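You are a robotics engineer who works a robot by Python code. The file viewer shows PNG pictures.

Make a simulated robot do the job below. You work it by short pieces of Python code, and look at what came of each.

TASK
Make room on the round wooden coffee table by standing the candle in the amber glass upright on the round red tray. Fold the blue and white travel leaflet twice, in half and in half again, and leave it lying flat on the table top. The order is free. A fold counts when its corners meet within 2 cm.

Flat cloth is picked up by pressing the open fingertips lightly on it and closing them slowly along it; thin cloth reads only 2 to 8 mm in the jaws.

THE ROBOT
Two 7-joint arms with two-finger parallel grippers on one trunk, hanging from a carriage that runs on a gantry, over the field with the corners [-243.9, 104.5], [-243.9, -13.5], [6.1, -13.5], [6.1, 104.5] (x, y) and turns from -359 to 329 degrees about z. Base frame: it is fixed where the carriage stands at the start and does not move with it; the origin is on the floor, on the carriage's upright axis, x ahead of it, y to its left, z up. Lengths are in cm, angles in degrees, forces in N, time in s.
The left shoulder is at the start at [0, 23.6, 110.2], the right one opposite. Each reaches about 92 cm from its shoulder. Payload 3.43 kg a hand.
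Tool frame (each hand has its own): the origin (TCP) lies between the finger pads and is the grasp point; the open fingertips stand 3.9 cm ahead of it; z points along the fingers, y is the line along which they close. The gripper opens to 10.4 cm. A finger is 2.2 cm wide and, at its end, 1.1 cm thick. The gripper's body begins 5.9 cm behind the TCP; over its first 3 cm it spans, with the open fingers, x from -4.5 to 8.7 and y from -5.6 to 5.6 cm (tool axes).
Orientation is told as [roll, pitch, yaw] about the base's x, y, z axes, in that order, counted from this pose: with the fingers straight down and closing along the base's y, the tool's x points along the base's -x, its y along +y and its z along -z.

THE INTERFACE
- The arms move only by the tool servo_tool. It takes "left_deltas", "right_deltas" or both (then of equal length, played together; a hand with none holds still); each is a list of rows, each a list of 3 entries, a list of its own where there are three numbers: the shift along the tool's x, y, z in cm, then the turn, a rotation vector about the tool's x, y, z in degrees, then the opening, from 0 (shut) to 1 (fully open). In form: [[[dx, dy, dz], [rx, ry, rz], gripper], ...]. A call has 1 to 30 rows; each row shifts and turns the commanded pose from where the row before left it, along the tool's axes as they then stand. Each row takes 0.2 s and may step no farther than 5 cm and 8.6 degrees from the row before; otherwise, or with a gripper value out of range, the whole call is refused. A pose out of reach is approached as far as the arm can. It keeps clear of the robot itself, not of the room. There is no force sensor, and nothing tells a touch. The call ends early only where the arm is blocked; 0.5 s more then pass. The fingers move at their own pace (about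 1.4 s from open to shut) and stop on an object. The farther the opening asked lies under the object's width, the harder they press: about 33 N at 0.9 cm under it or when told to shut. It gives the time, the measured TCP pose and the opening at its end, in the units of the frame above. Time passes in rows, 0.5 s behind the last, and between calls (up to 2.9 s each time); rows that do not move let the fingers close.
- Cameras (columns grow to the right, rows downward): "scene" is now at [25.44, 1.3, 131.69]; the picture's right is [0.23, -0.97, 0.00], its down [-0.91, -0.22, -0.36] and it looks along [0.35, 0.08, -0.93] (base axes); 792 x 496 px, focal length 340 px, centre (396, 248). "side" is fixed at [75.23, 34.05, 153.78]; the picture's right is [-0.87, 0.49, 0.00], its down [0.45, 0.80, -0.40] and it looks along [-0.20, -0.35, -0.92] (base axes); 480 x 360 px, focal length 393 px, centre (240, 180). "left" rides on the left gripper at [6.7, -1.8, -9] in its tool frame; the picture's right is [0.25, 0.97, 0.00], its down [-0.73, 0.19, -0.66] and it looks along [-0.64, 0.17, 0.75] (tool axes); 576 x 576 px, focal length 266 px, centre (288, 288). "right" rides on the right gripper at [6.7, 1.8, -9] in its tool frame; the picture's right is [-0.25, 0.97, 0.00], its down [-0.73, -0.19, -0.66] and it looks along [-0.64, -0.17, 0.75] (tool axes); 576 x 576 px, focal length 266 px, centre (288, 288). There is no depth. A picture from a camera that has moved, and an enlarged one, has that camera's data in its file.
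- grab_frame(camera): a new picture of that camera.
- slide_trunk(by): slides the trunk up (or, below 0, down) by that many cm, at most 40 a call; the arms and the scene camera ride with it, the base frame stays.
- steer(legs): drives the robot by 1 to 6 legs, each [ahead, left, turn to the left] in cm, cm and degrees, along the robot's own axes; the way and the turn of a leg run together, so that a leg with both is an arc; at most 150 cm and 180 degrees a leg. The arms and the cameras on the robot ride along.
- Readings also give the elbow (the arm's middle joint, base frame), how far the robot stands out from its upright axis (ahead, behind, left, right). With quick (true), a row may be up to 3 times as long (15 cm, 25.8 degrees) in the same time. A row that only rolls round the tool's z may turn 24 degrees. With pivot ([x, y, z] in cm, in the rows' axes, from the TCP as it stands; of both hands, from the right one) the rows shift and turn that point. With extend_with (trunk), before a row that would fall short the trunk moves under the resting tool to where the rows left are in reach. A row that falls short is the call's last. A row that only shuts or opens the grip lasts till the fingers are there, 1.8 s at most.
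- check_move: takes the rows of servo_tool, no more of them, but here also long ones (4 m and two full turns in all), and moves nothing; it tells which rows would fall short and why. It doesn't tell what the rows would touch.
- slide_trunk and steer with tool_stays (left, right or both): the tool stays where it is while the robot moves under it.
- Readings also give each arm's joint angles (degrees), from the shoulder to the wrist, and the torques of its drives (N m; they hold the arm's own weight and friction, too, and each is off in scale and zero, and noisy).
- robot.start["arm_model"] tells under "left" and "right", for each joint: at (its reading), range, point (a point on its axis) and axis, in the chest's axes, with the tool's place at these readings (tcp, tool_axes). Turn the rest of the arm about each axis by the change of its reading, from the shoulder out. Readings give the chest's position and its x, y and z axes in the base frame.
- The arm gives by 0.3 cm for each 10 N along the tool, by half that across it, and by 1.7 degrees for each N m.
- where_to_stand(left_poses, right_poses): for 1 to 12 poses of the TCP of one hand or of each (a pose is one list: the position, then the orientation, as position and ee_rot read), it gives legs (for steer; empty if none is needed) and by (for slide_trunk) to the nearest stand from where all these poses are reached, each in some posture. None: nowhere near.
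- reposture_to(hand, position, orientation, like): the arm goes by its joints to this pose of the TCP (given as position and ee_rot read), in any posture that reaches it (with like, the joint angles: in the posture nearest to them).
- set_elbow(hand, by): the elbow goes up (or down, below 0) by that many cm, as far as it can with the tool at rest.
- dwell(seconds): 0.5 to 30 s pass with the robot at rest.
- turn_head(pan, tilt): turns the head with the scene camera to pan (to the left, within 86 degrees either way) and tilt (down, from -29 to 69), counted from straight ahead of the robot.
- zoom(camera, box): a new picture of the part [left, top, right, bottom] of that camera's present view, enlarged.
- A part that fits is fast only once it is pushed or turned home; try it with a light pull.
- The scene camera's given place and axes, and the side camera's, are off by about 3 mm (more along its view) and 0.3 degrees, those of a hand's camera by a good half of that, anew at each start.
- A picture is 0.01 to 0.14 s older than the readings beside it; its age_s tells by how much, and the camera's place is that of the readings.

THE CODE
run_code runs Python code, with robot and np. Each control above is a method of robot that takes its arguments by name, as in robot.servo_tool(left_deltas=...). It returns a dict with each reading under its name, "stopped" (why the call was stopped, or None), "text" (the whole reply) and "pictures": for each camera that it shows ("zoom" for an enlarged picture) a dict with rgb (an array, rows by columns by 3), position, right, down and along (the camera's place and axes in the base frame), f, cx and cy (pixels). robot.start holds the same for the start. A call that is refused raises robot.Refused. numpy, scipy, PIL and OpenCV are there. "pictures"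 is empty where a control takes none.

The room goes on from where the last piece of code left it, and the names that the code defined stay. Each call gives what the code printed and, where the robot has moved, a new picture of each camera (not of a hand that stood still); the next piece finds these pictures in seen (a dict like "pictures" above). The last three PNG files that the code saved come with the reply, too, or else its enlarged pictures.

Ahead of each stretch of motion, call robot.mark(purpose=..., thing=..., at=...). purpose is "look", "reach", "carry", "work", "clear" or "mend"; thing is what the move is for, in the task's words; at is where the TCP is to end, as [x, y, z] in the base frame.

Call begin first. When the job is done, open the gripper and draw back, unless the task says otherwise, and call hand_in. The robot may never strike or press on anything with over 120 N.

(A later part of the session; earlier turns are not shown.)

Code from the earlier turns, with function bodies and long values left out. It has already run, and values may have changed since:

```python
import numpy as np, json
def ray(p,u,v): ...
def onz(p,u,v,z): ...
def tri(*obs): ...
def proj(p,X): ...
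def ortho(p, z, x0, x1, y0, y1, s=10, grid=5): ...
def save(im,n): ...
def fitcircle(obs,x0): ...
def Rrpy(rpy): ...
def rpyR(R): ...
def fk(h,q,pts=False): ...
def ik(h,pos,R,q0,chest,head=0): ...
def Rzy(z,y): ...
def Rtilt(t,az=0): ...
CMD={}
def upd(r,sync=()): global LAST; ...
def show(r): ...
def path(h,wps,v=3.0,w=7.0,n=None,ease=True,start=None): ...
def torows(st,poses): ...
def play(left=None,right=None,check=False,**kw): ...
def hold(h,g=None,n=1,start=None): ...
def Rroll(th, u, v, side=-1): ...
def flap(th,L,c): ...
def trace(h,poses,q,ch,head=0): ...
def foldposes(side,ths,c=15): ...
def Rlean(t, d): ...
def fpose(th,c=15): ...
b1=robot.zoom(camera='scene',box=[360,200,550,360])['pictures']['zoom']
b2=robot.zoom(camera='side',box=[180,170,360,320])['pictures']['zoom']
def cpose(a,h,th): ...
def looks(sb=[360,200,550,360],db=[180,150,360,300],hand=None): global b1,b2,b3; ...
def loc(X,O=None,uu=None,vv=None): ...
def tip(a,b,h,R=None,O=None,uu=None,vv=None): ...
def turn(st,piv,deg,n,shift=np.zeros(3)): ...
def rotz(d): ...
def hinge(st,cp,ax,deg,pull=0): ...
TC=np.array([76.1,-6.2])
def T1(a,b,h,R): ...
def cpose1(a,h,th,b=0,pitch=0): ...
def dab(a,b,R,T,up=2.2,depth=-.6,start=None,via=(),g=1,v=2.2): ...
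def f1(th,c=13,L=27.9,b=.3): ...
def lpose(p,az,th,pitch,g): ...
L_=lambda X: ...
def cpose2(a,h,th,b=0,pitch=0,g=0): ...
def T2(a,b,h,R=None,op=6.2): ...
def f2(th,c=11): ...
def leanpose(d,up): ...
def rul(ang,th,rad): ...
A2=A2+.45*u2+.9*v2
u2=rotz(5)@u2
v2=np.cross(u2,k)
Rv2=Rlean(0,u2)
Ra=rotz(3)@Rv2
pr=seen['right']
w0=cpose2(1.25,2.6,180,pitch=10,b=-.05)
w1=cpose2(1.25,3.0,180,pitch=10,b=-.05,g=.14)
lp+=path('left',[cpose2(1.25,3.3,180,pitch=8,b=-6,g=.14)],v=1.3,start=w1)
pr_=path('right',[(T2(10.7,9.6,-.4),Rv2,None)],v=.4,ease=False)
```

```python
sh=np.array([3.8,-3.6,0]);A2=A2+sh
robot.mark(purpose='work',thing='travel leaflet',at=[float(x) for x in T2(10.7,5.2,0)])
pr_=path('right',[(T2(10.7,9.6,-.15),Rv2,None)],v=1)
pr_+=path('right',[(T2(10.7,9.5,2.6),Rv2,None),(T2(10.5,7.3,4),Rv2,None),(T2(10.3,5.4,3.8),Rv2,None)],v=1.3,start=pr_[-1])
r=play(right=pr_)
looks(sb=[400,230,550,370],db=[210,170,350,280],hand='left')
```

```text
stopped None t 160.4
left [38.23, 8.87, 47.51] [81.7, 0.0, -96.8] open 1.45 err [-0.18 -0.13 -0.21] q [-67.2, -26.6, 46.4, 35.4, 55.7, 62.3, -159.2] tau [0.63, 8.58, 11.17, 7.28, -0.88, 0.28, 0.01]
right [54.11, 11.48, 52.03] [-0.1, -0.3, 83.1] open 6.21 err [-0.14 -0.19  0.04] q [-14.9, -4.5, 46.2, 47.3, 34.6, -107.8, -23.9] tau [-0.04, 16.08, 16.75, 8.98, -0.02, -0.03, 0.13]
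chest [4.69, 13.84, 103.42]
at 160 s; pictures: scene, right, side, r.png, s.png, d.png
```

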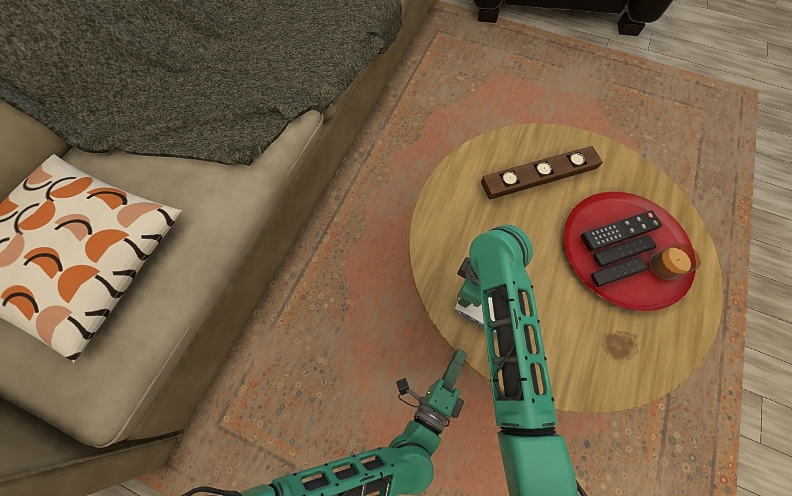

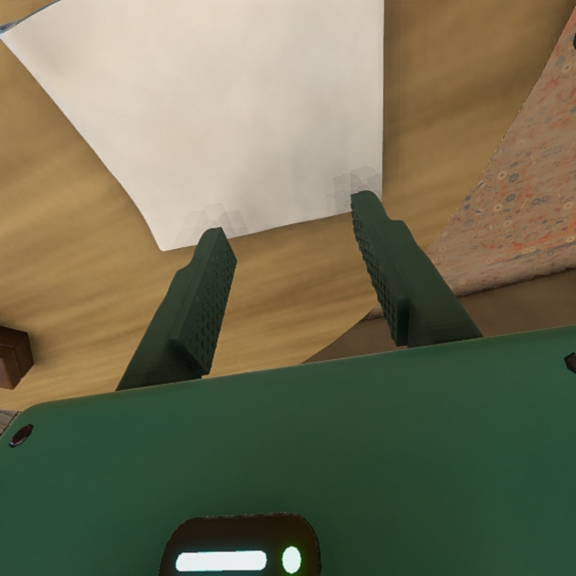

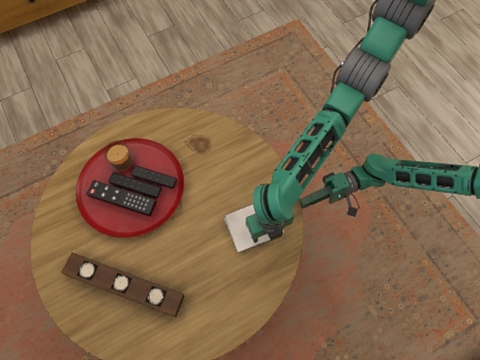

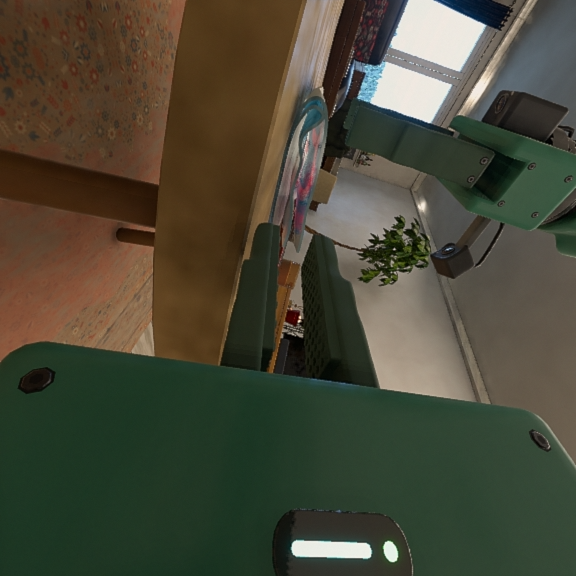

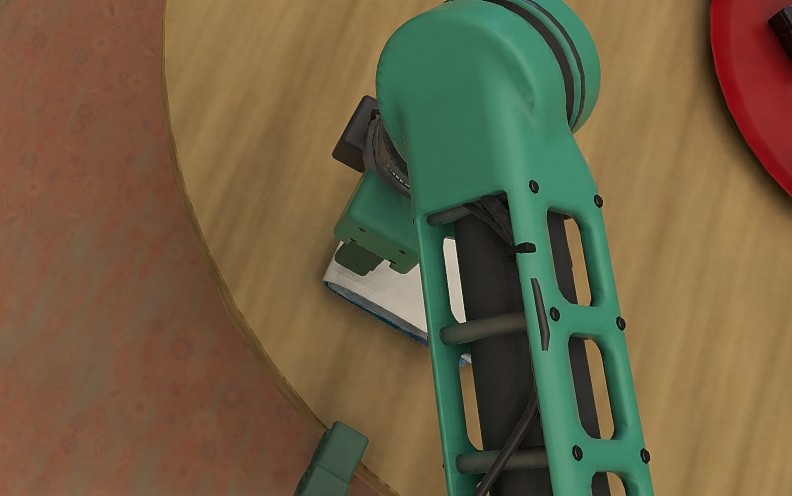

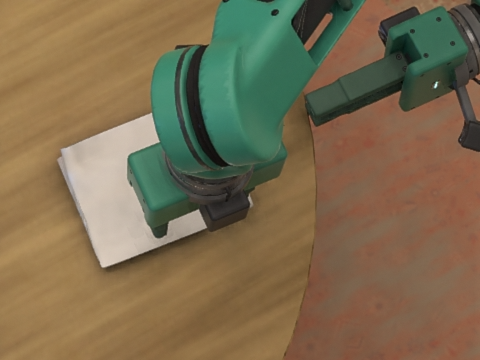

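```python
pr=seen['right']
print([L_(onz(pr,x,y,46)) for x,y in [(162,251),(240,236),(300,223),(350,211)]],L_(onz(b1,322,281,45.5)),L_(onz(b2,103,268,45.5)))
pr_=dab(10.6,5.3,Rv2,T2,up=2.6,depth=-1.1,g=.596,v=1.1)
pr_+=path('right',[(T2(10.6,5.3,2.6),Rv2,None),(T2(9.5,7,4),Rv2,None)],v=1.3,start=pr_[-1])
r=play(right=pr_)
looks(sb=[400,230,550,370],db=[210,170,350,280])
c3=robot.zoom(camera='left',box=[220,70,420,270])['pictures']['zoom'];save(c3['rgb'],'l.png')
```

```text
[array([10.92, 14.1 ,  1.55]), array([11.18,  8.67,  1.55]), array([11.27,  4.77,  1.55]), array([11.27,  1.71,  1.55])] [11.1   0.22  1.05] [11.47 14.3   1.05]
stopped None t 164.3
left [38.26, 8.87, 47.52] [81.7, 0.0, -96.8] open 1.45 err [-0.15 -0.13 -0.2 ] q [-67.2, -26.7, 46.5, 35.4, 55.7, 62.3, -159.2] tau [0.71, 8.78, 10.84, 7.21, -0.87, 0.33, -0.02]
right [55.64, 10.67, 52.23] [-0.2, -0.3, 83.1] open 6.21 err [-0.1  -0.01  0.04] q [-13.4, -1.9, 45.4, 45.2, 34.5, -107.4, -25.6] tau [0.7, 15.82, 15.99, 9.18, 0.11, -0.21, 0.18]
chest [4.71, 13.84, 103.42]
at 164 s; pictures: scene, right, side, s.png, d.png, l.png
```

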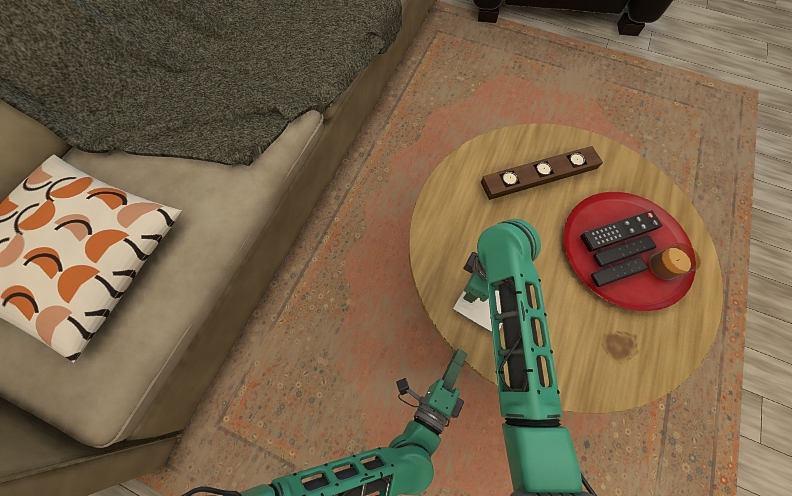

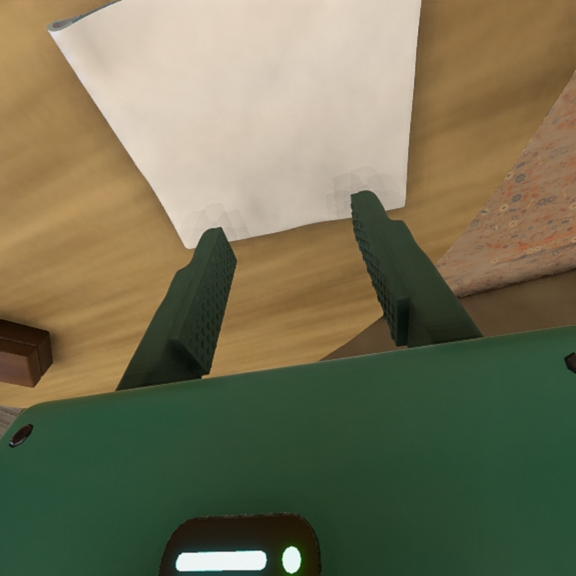

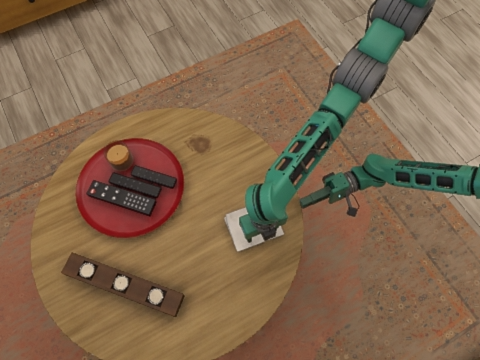

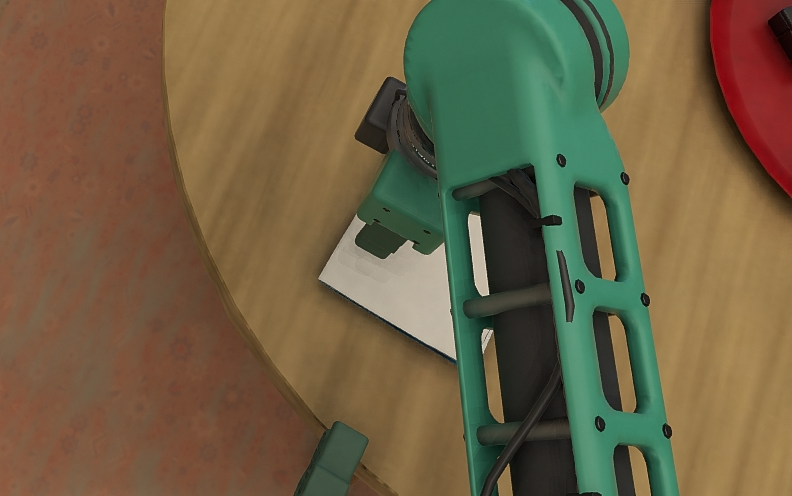

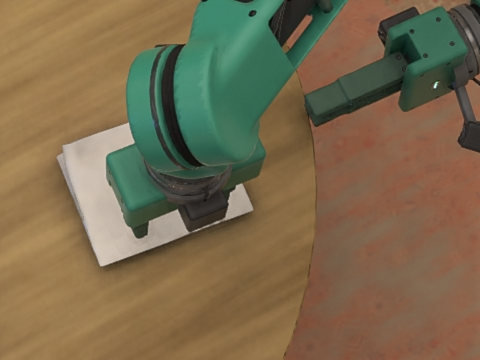

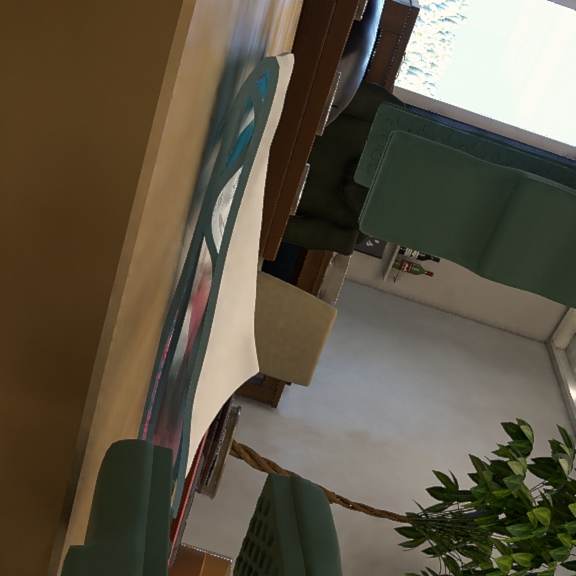

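```python
pr=seen['right']
c,e=tri((b2,64,147),(pr,49,30),(c3,259,372));print('K',L_(c),e)
print('F',L_(onz(b2,57,158,45.1)),'fold',L_(tri((b2,101,266),(pr,187,249))[0]),L_(tri((b2,253,209),(pr,405,207),(b1,318,279))[0]))
for x,y in [(178,515),(190,420),(215,290),(245,170),(275,70),(140,438),(175,300),(215,165)]:
    o,d=ray(c3,x,y);print(L_(o+d*(0.1-(o-A2)@v2)/(d@v2)))
```

```text
K [ 0.4  13.36  3.62] [0.6, 0.34, 0.3]
F [ 0.75 14.24  0.65] fold [11.1  14.5   0.93] [11.54  0.19  1.1 ]
[0.32 0.1  2.3 ]
[3.31 0.1  1.9 ]
[6.71 0.1  1.66]
[9.32 0.1  1.62]
[11.19  0.1   1.69]
[2.35 0.1  0.7 ]
[6.2  0.1  0.77]
[9.23 0.1  0.95]
at 164 s; pictures: none, as the robot has not moved
```

```python
for x,y in [(293,55),(280,105),(268,150),(262,215),(257,280),(256,330),(259,372)]:
    o,d=ray(c3,x,y);print(L_(o+d*(13.6-(o-A2)@v2)/(d@v2)))
print('short edge')
for x,y in [(240,387),(215,420),(195,465)]:
    o,d=ray(c3,x,y);print(L_(o+d*(0.4-(o-A2)@u2)/(d@u2)))
print('table', [L_(o+d*(0-(o-A2)@v2)/(d@v2)) for o,d in [ray(c3,185,225)]])
c4=robot.zoom(camera='left',box=[255,80,345,260])
c5=robot.zoom(camera='right',box=[20,0,220,150])
c6=robot.zoom(camera='side',box=[218,205,268,255])
```

```text
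[10.9  13.6   1.59]
[ 9.43 13.6   1.61]
[ 8.01 13.6   1.63]
[ 5.92 13.6   2.07]
[ 3.62 13.6   2.6 ]
[ 1.73 13.6   3.16]
[ 0.06 13.6   3.82]
short edge
[ 0.4  10.54  3.16]
[0.4  6.92 2.57]
[0.4  3.21 2.35]
table [array([7.91, 0.  , 0.61])]
at 164 s; pictures: 266_zoom.png, 267_zoom.png, 268_zoom.png
```

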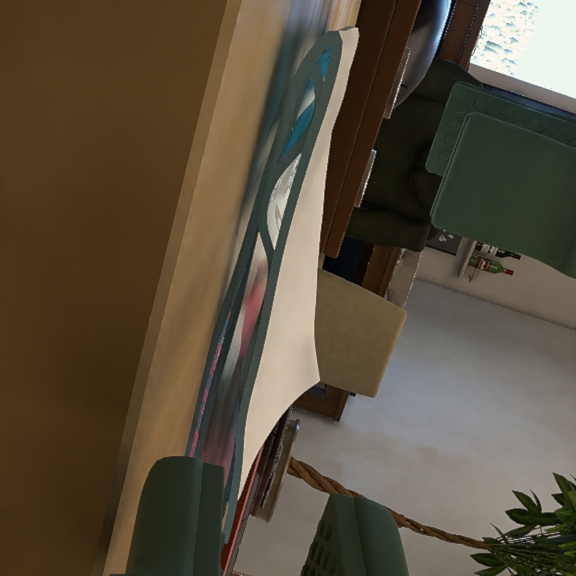

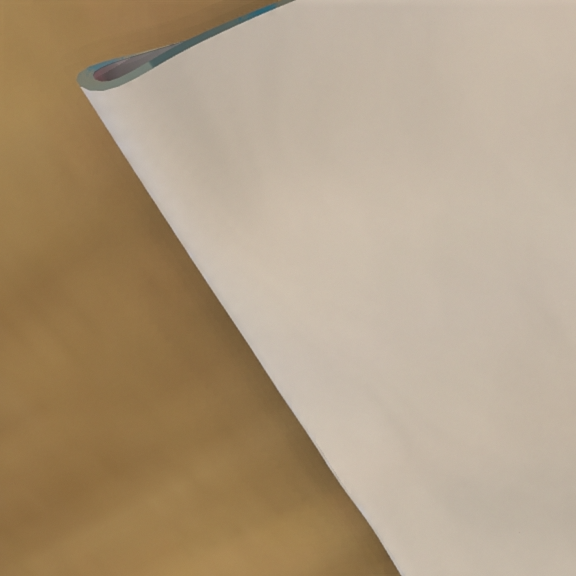

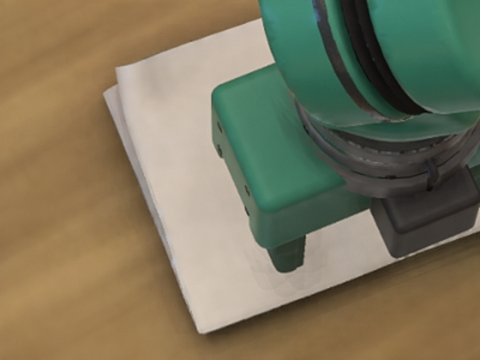

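```python
robot.mark(purpose='work',thing='travel leaflet',at=[float(x) for x in T2(1.3,9.4,0)])
pr_=path('right',[(T2(5,8.5,5),Rv2,None),(T2(1.6,9.4,3.8),Rv2,None),(T2(1.4,9.45,1),Rv2,None)],v=1.5)
pr_+=path('right',[(T2(1.35,9.5,-1.0),Rv2,None)],v=.45,ease=False,start=pr_[-1])
pr_+=[pr_[-1]]*3
pr_+=path('right',[(T2(1.35,9.5,3),Rv2,None),(T2(1.6,7.5,4.2),Rv2,None)],v=1.3,start=pr_[-1])
r=play(right=pr_)
looks(sb=[400,230,550,370],db=[210,170,350,280])
c3=robot.zoom(camera='left',box=[220,70,420,270])['pictures']['zoom'];save(c3['rgb'],'l.png')
```

```text
stopped None t 169.8
left [38.24, 8.87, 47.52] [81.7, 0.0, -96.8] open 1.45 err [-0.17 -0.13 -0.2 ] q [-67.2, -26.7, 46.5, 35.4, 55.7, 62.3, -159.2] tau [0.72, 8.9, 10.61, 7.41, -0.84, 0.4, -0.06]
right [55.05, 2.72, 52.39] [-0.2, -0.3, 83.1] open 6.21 err [-0.25 -0.06 -0.  ] q [-4.7, -10.1, 49.0, 51.3, 35.5, -109.5, -33.2] tau [0.55, 14.69, 16.36, 9.31, 0.18, -0.23, 0.19]
chest [4.71, 13.84, 103.42]
at 170 s; pictures: scene, right, side, s.png, d.png, l.png
```

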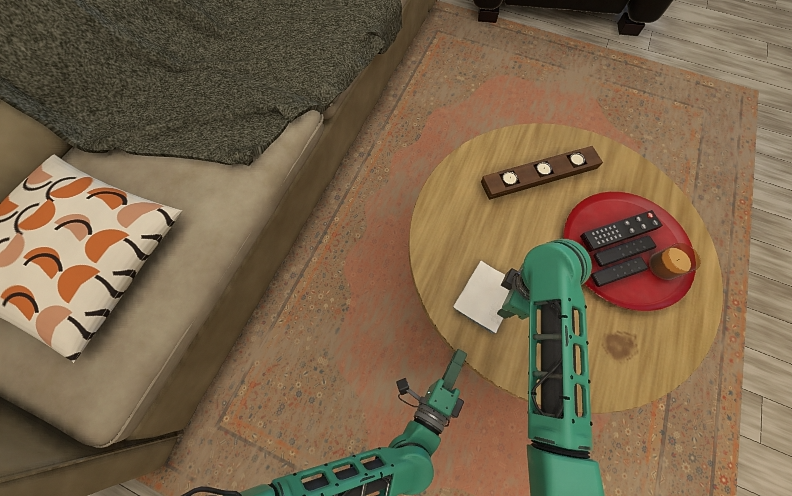

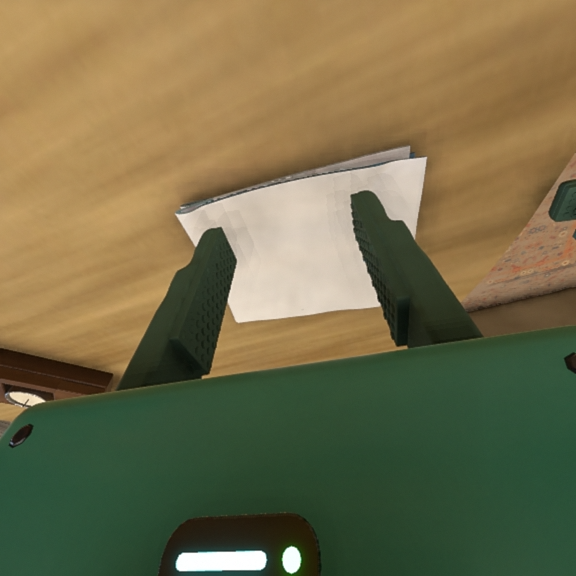

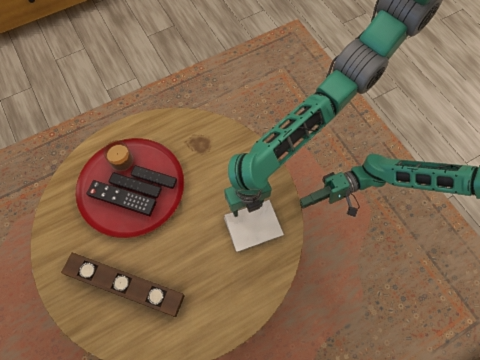

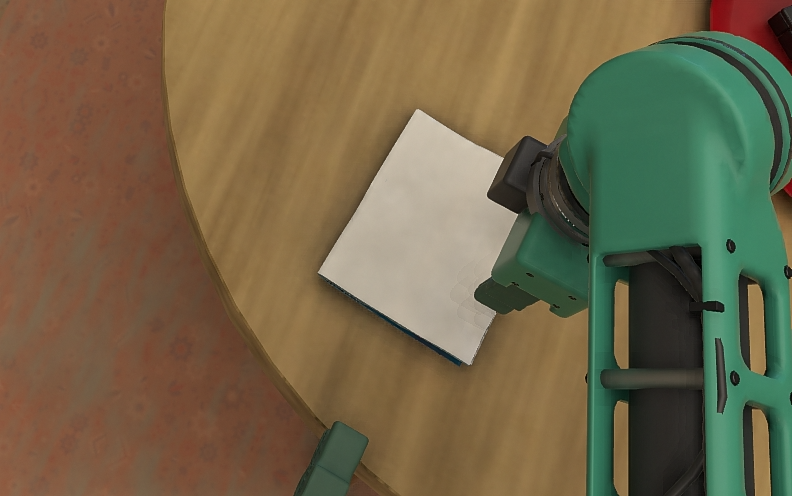

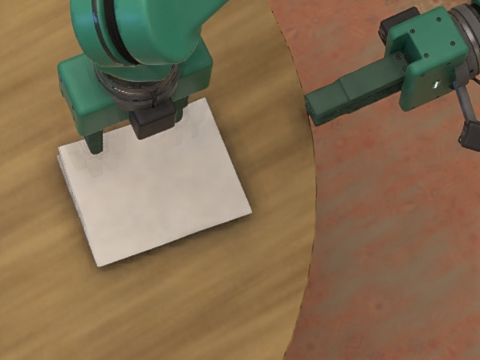

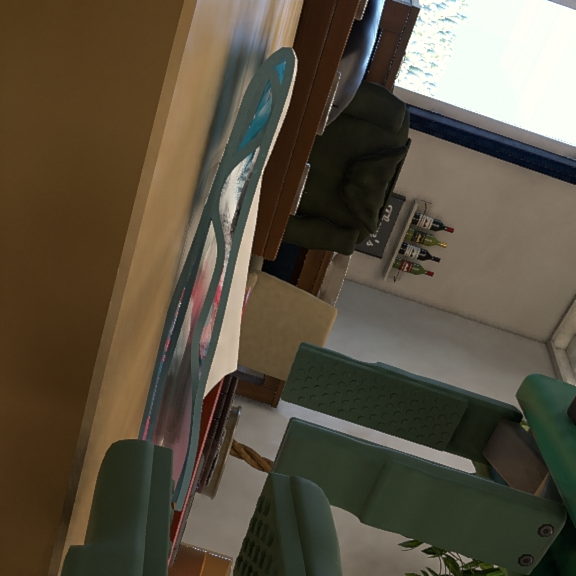

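```python
pr=seen['right']
def onv(p,x,y,b):
    o,d=ray(p,x,y);return L_(o+d*(b-(o-A2)@v2)/(d@v2))
print('K top',L_(tri((b2,59,148),(pr,176,213),(c3,237,371))[0]),onv(c3,237,371,14))
print('H top',L_(tri((b2,205,98),(pr,427,157),(b1,471,365))[0]),onv(c3,182,508,0.1))
print('near profile top',[onv(c3,x,y,.1) for x,y in [(200,400),(226,280),(262,150),(293,55)]])
print('near profile bottom',[onv(c3,x,y,.1) for x,y in [(140,436),(172,300),(220,160),(262,62)]])
print('S white',L_(onz(pr,410,146,45.3)),'S blue',L_(onz(b1,460,365,44.7)),'F',L_(onz(b2,57,156,45.1)),L_(onz(pr,180,206,45.3)))
c4=robot.zoom(camera='right',box=[350,120,450,200])
c5=robot.zoom(camera='right',box=[160,160,280,240])
c6=robot.zoom(camera='scene',box=[470,305,520,345])
```

```text
K top [ 0.09 13.7   2.62] [-0.35 14.    2.9 ]
H top [ 0.71 -0.11  1.94] [0.58 0.1  2.36]
near profile top [array([3.92, 0.1 , 2.02]), array([7.  , 0.1 , 1.85]), array([9.78, 0.1 , 1.86]), array([11.52,  0.1 ,  1.96])]
near profile bottom [array([2.4 , 0.1 , 0.69]), array([6.17, 0.1 , 0.7 ]), array([9.35, 0.1 , 1.03]), array([11.24,  0.1 ,  1.39])]
S white [0.25 0.09 0.85] S blue [0.8  0.05 0.25] F [ 0.57 14.18  0.65] [ 0.13 14.04  0.85]
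at 170 s; pictures: 274_zoom.png, 275_zoom.png, 276_zoom.png
```

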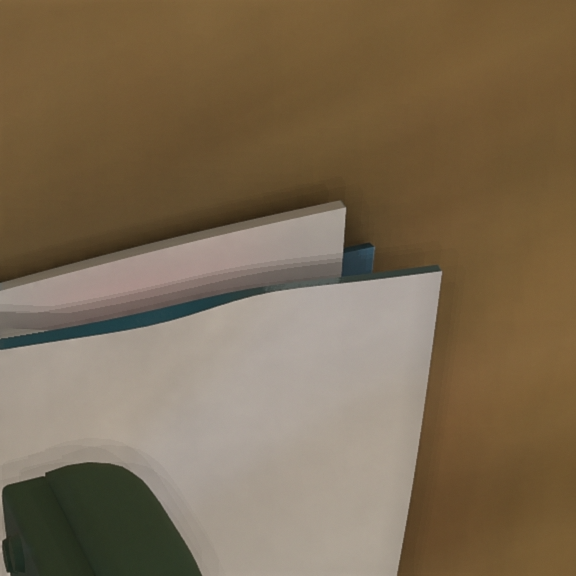

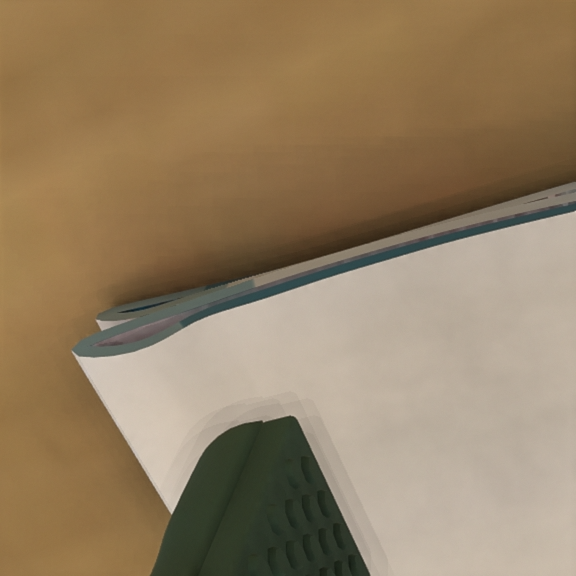

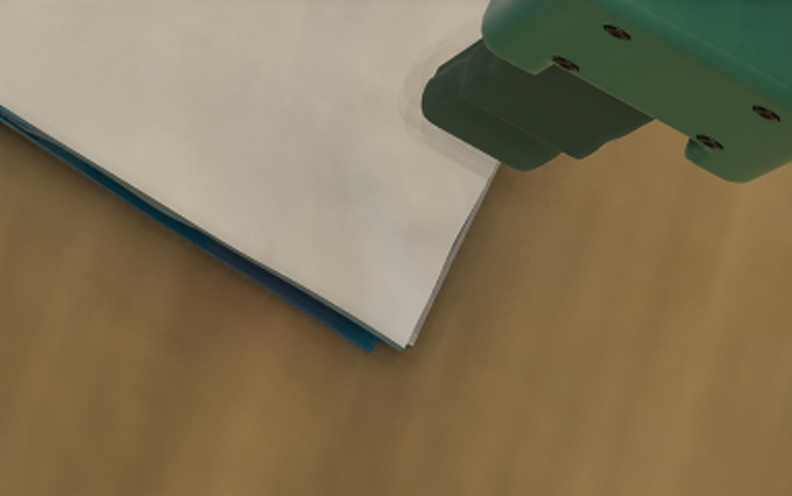

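```python
robot.mark(purpose='work',thing='travel leaflet',at=[float(x) for x in T2(1.7,4.9,0)])
pr_=path('right',[(T2(1.8,5.1,3),Rv2,None),(T2(1.75,4.9,1),Rv2,None)],v=1.3)
pr_+=path('right',[(T2(1.75,4.9,-1.0),Rv2,None)],v=.45,ease=False,start=pr_[-1])
pr_+=[pr_[-1]]*3
pr_+=path('right',[(T2(1.75,4.9,3),Rv2,None),(T2(1.5,6.5,4.5),Rv2,None)],v=1.3,start=pr_[-1])
r=play(right=pr_)
looks(sb=[400,230,550,370],db=[210,170,350,280])
c3=robot.zoom(camera='left',box=[220,70,420,270])['pictures']['zoom'];save(c3['rgb'],'l.png')
```

```text
stopped None t 174.5
left [38.2, 8.88, 47.51] [81.7, 0.0, -96.8] open 1.45 err [-0.21 -0.12 -0.21] q [-67.2, -26.6, 46.5, 35.4, 55.7, 62.3, -159.2] tau [0.77, 8.97, 10.56, 7.26, -0.83, 0.26, -0.02]
right [54.13, 2.76, 52.79] [-0.1, -0.3, 83.1] open 6.21 err [-0.16 -0.04  0.1 ] q [-5.0, -13.2, 50.9, 53.1, 36.0, -110.5, -32.4] tau [0.51, 13.83, 16.2, 9.3, 0.02, -0.07, 0.15]
chest [4.76, 13.81, 103.57]
at 175 s; pictures: scene, right, side, s.png, d.png, l.png
```

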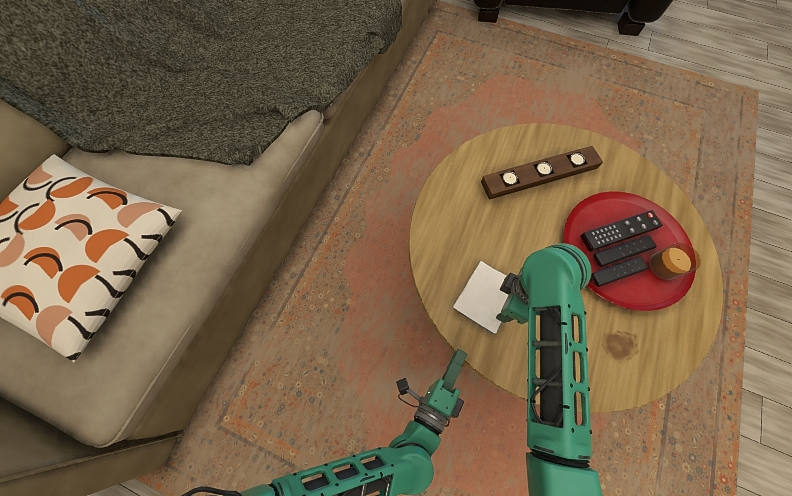

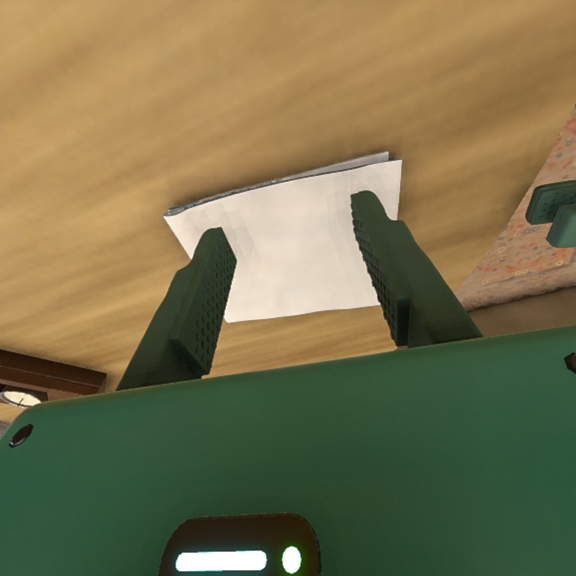

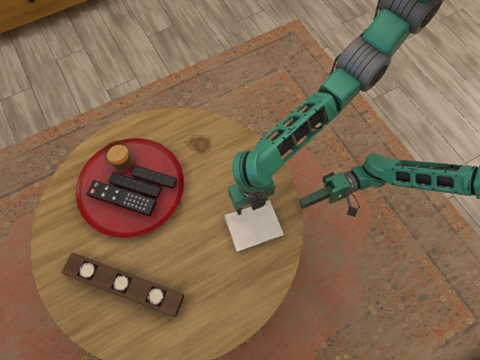

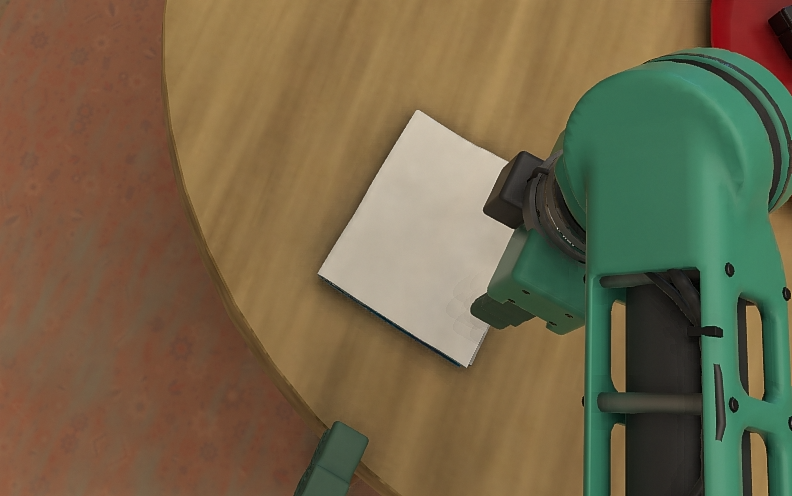

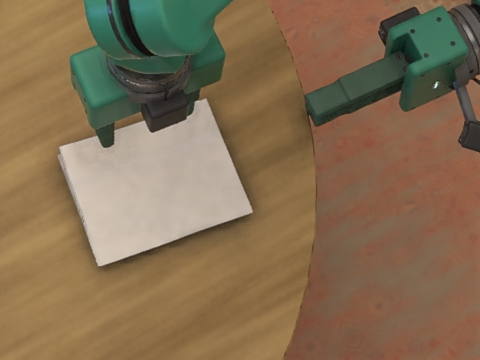

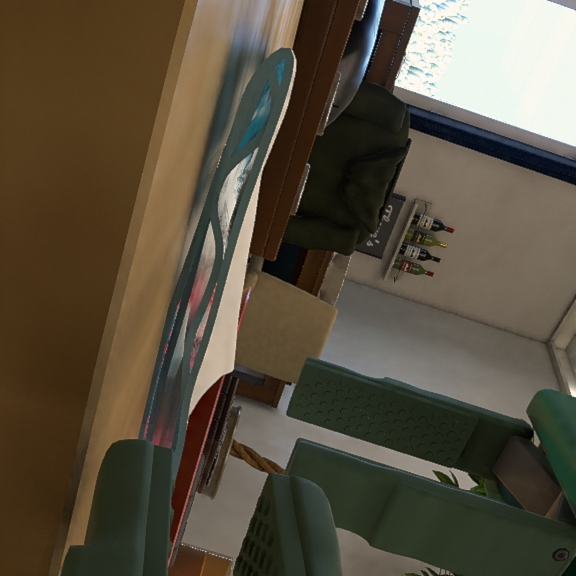

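```python
c4=robot.zoom(camera='right',box=[150,185,210,245])['pictures']['zoom']
c5=robot.zoom(camera='side',box=[218,205,258,240])['pictures']['zoom']
c6=robot.zoom(camera='right',box=[360,130,420,190])['pictures']['zoom']
print('K top',onv(c3,233,371,13.8),'near',[onv(c3,x,y,.1) for x,y in [(174,478),(189,410),(226,260),(291,55)]])
```

```text
K top [-0.35 13.8   2.71] near [array([1.42, 0.1 , 1.88]), array([3.53, 0.1 , 1.79]), array([7.41, 0.1 , 1.71]), array([11.5,  0.1,  1.9])]
at 175 s; pictures: 282_zoom.png, 283_zoom.png, 284_zoom.png
```

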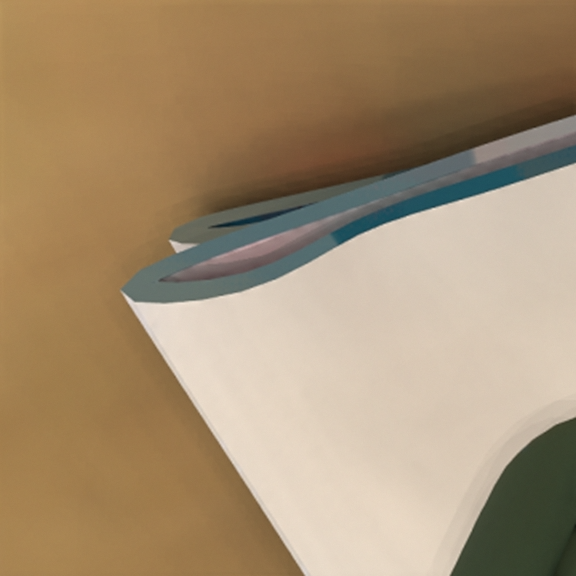

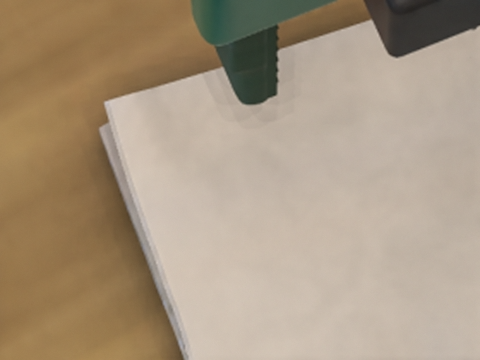

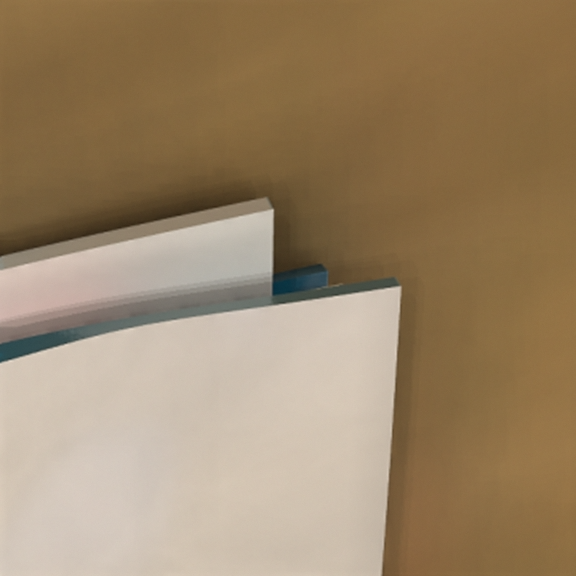

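```python
Kx,e1=tri((c4,122,291),(c5,105,102));Fx,e2=tri((c4,169,240),(c5,98,127))
print('K',L_(Kx),e1,'F',L_(Fx),e2,'gap',(L_(Kx)-L_(Fx)).round(2),np.linalg.norm(Kx-Fx).round(2))
c7=robot.zoom(camera='scene',box=[480,318,510,342])['pictures']['zoom']
print([L_(onz(c6,x,y,z)) for x,y,z in [(273,209,45.45),(327,271,45.2),(401,287,46.2)]])
c8=robot.zoom(camera='side',box=[70,130,190,240])
```

```text
K [ 0.15 13.85  1.81] [0.14, 0.14] F [ 0.34 14.17  0.47] [0.12, 0.12] gap [-0.19 -0.32  1.34] 1.39
[array([0.15, 0.18, 1.  ]), array([ 0.67, -0.19,  0.75]), array([ 0.5 , -0.31,  1.75])]
at 175 s; pictures: 285_zoom.png, 286_zoom.png
```

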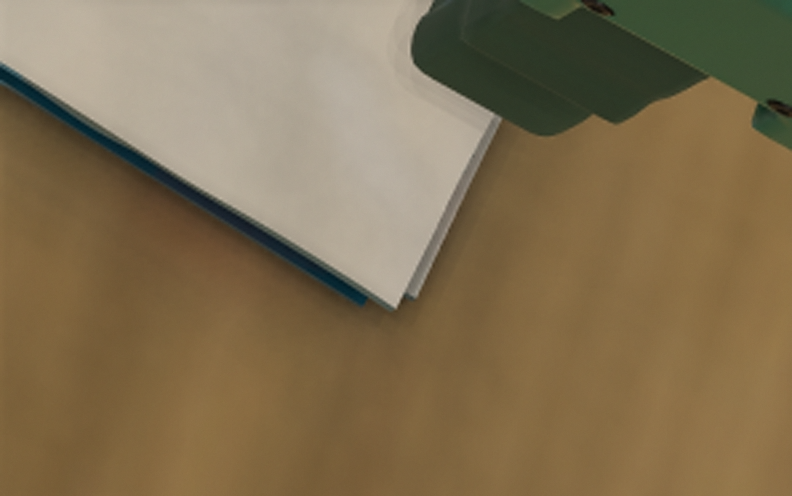

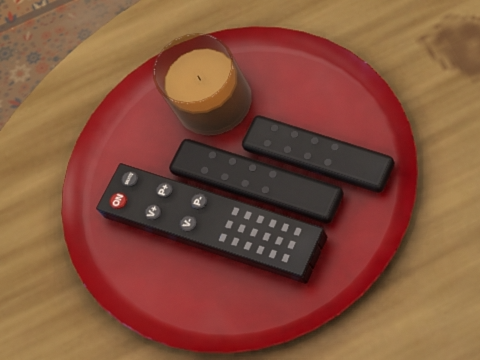

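```python
robot.mark(purpose='clear',thing='travel leaflet',at=[42,-14,66])
pr_=path('right',[(CMD['right'][0]+[-2,-2,7],None,.8),(np.array([42,-14,66.]),rotz(-25)@CMD['right'][1],1)],v=3,w=4)
l0=CMD['left'][0]
lp=path('left',[(l0+[-2,2,4],None,.14),(l0+[-4,6,9],None,1)],v=1.6)
play(left=lp,right=pr_,check=True)
r=play(left=lp,right=pr_)
f1_=robot.zoom(camera='scene',box=[435,245,545,350])['pictures']['zoom']
f2_=robot.zoom(camera='side',box=[210,185,300,265])['pictures']['zoom']
f3_=robot.zoom(camera='scene',box=[460,120,730,320])['pictures']['zoom']
```

```text
every row is in reach
stopped None t 177.2
left [34.22, 14.78, 56.43] [82.0, 0.2, -96.9] open 10.4 err [-0.19 -0.22 -0.29] q [-67.8, -59.0, 63.7, 59.1, 62.5, 60.5, -169.2] tau [-0.01, 4.26, 9.67, 7.67, -0.96, 0.24, -0.04]
right [41.66, -14.02, 65.98] [0.3, -0.5, 58.0] open 10.36 err [-0.34 -0.02 -0.02] q [18.1, -54.6, 75.4, 85.5, 50.8, -135.0, -15.7] tau [0.06, 6.45, 15.29, 9.07, 0.0, -0.21, 0.17]
chest [4.8, 13.8, 103.57]
at 177 s; pictures: scene, right, left, side, 289_zoom.png, 290_zoom.png, 291_zoom.png
```

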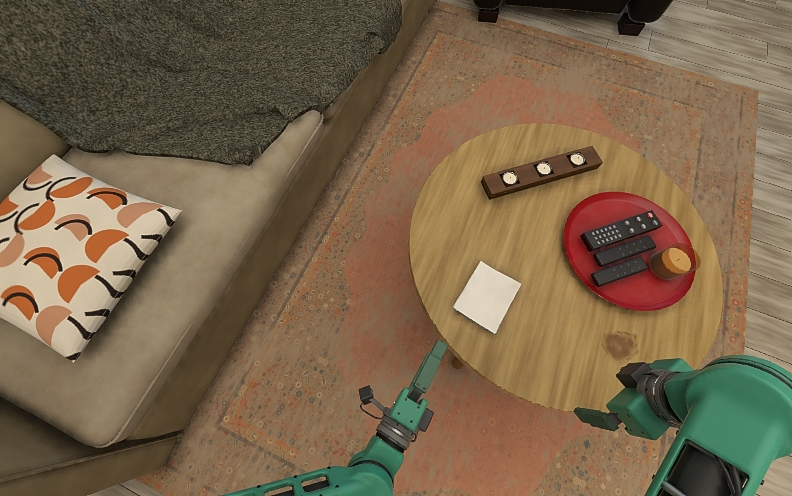

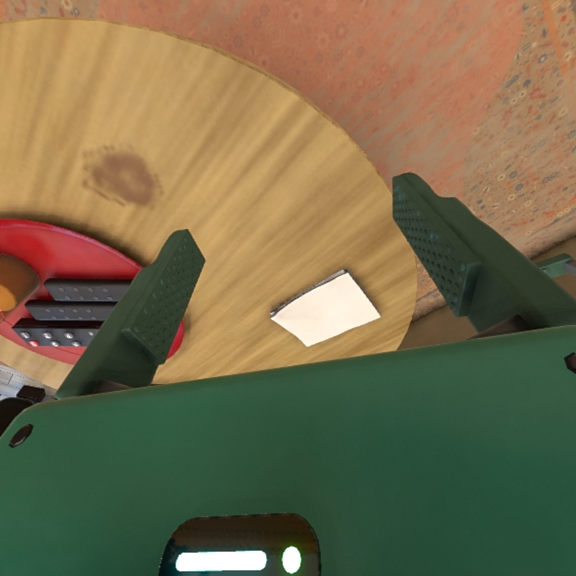

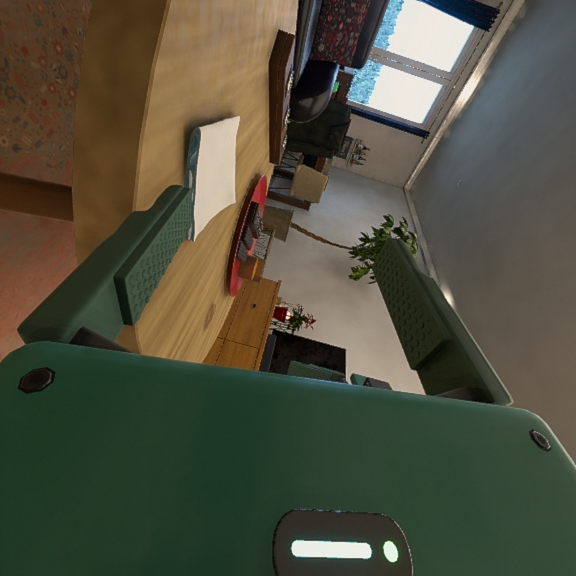

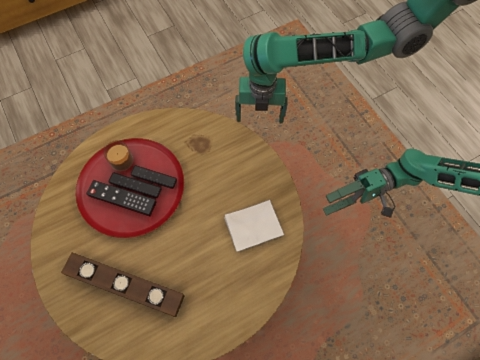

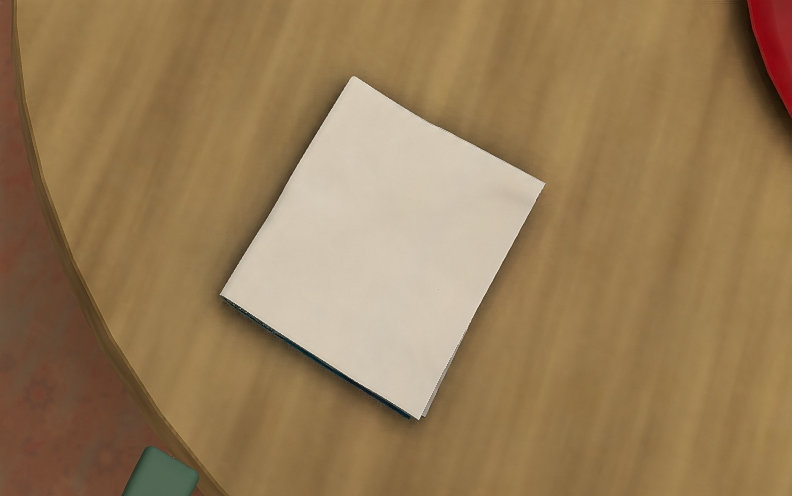

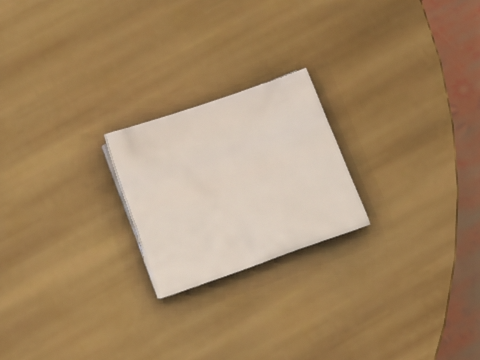

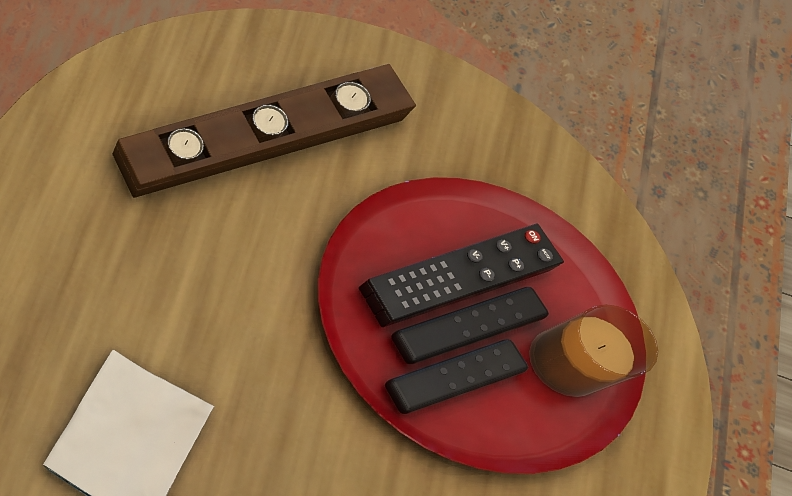

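```python
za=robot.zoom(camera='right',box=[255,250,395,360])['pictures']['zoom']
robot.dwell(seconds=3)
zb=robot.zoom(camera='right',box=[255,250,395,360])['pictures']['zoom']
save(np.hstack([za['rgb'],zb['rgb']]),'cmp.png')
cs=[tri((f1_,a,b),(f2_,c,d))[0] for a,b,c,d in [(353,75,159,299),(546,184,104,134),(419,420,306,67),(220,295,370,225)]]
print([np.linalg.norm(cs[i]-cs[(i+1)%4]).round(1) for i in range(4)],[(38.8-np.linalg.norm(c[:2]-TC)).round(1) for c in cs],[c[2] for c in cs])
```

```text
[np.float64(11.0), np.float64(13.9), np.float64(11.1), np.float64(14.1)] [np.float64(17.3), np.float64(22.6), np.float64(8.9), np.float64(5.6)] [np.float64(44.86), np.float64(45.82), np.float64(45.47), np.float64(45.17)]
at 180 s; pictures: scene, side, cmp.png
```

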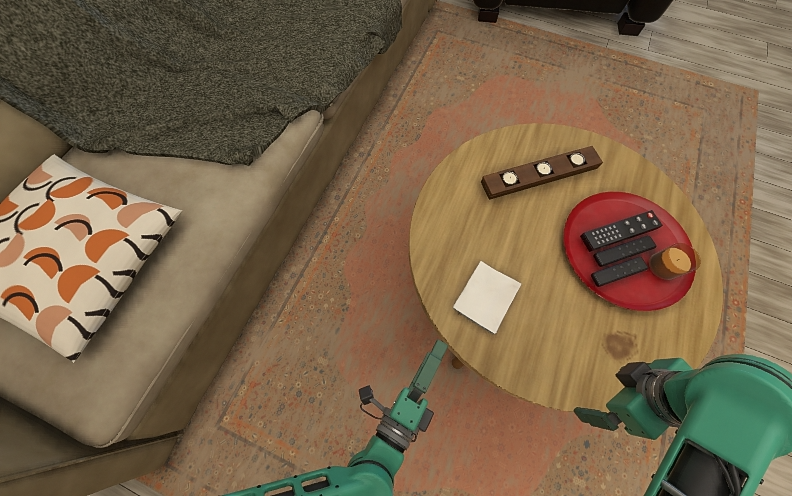

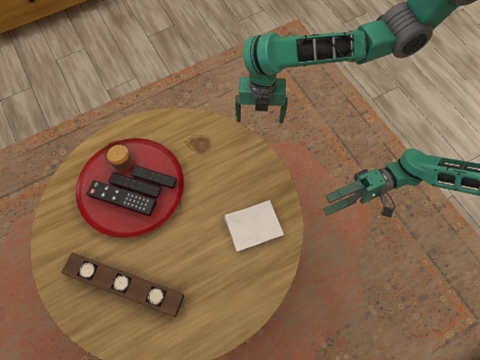

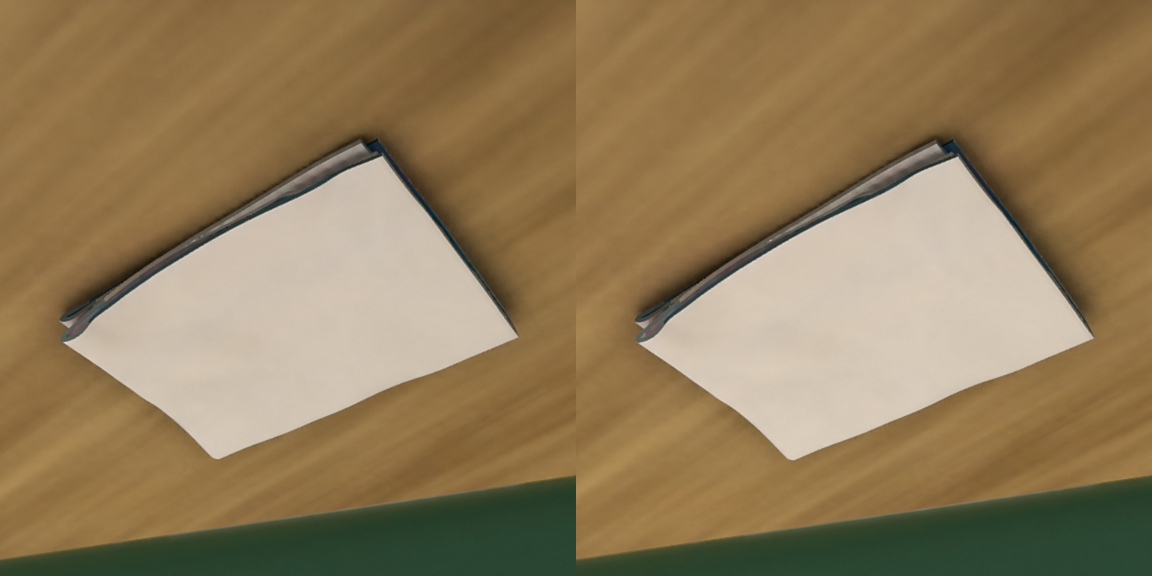

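Request:
hand_in()

```text
Handed in.
```

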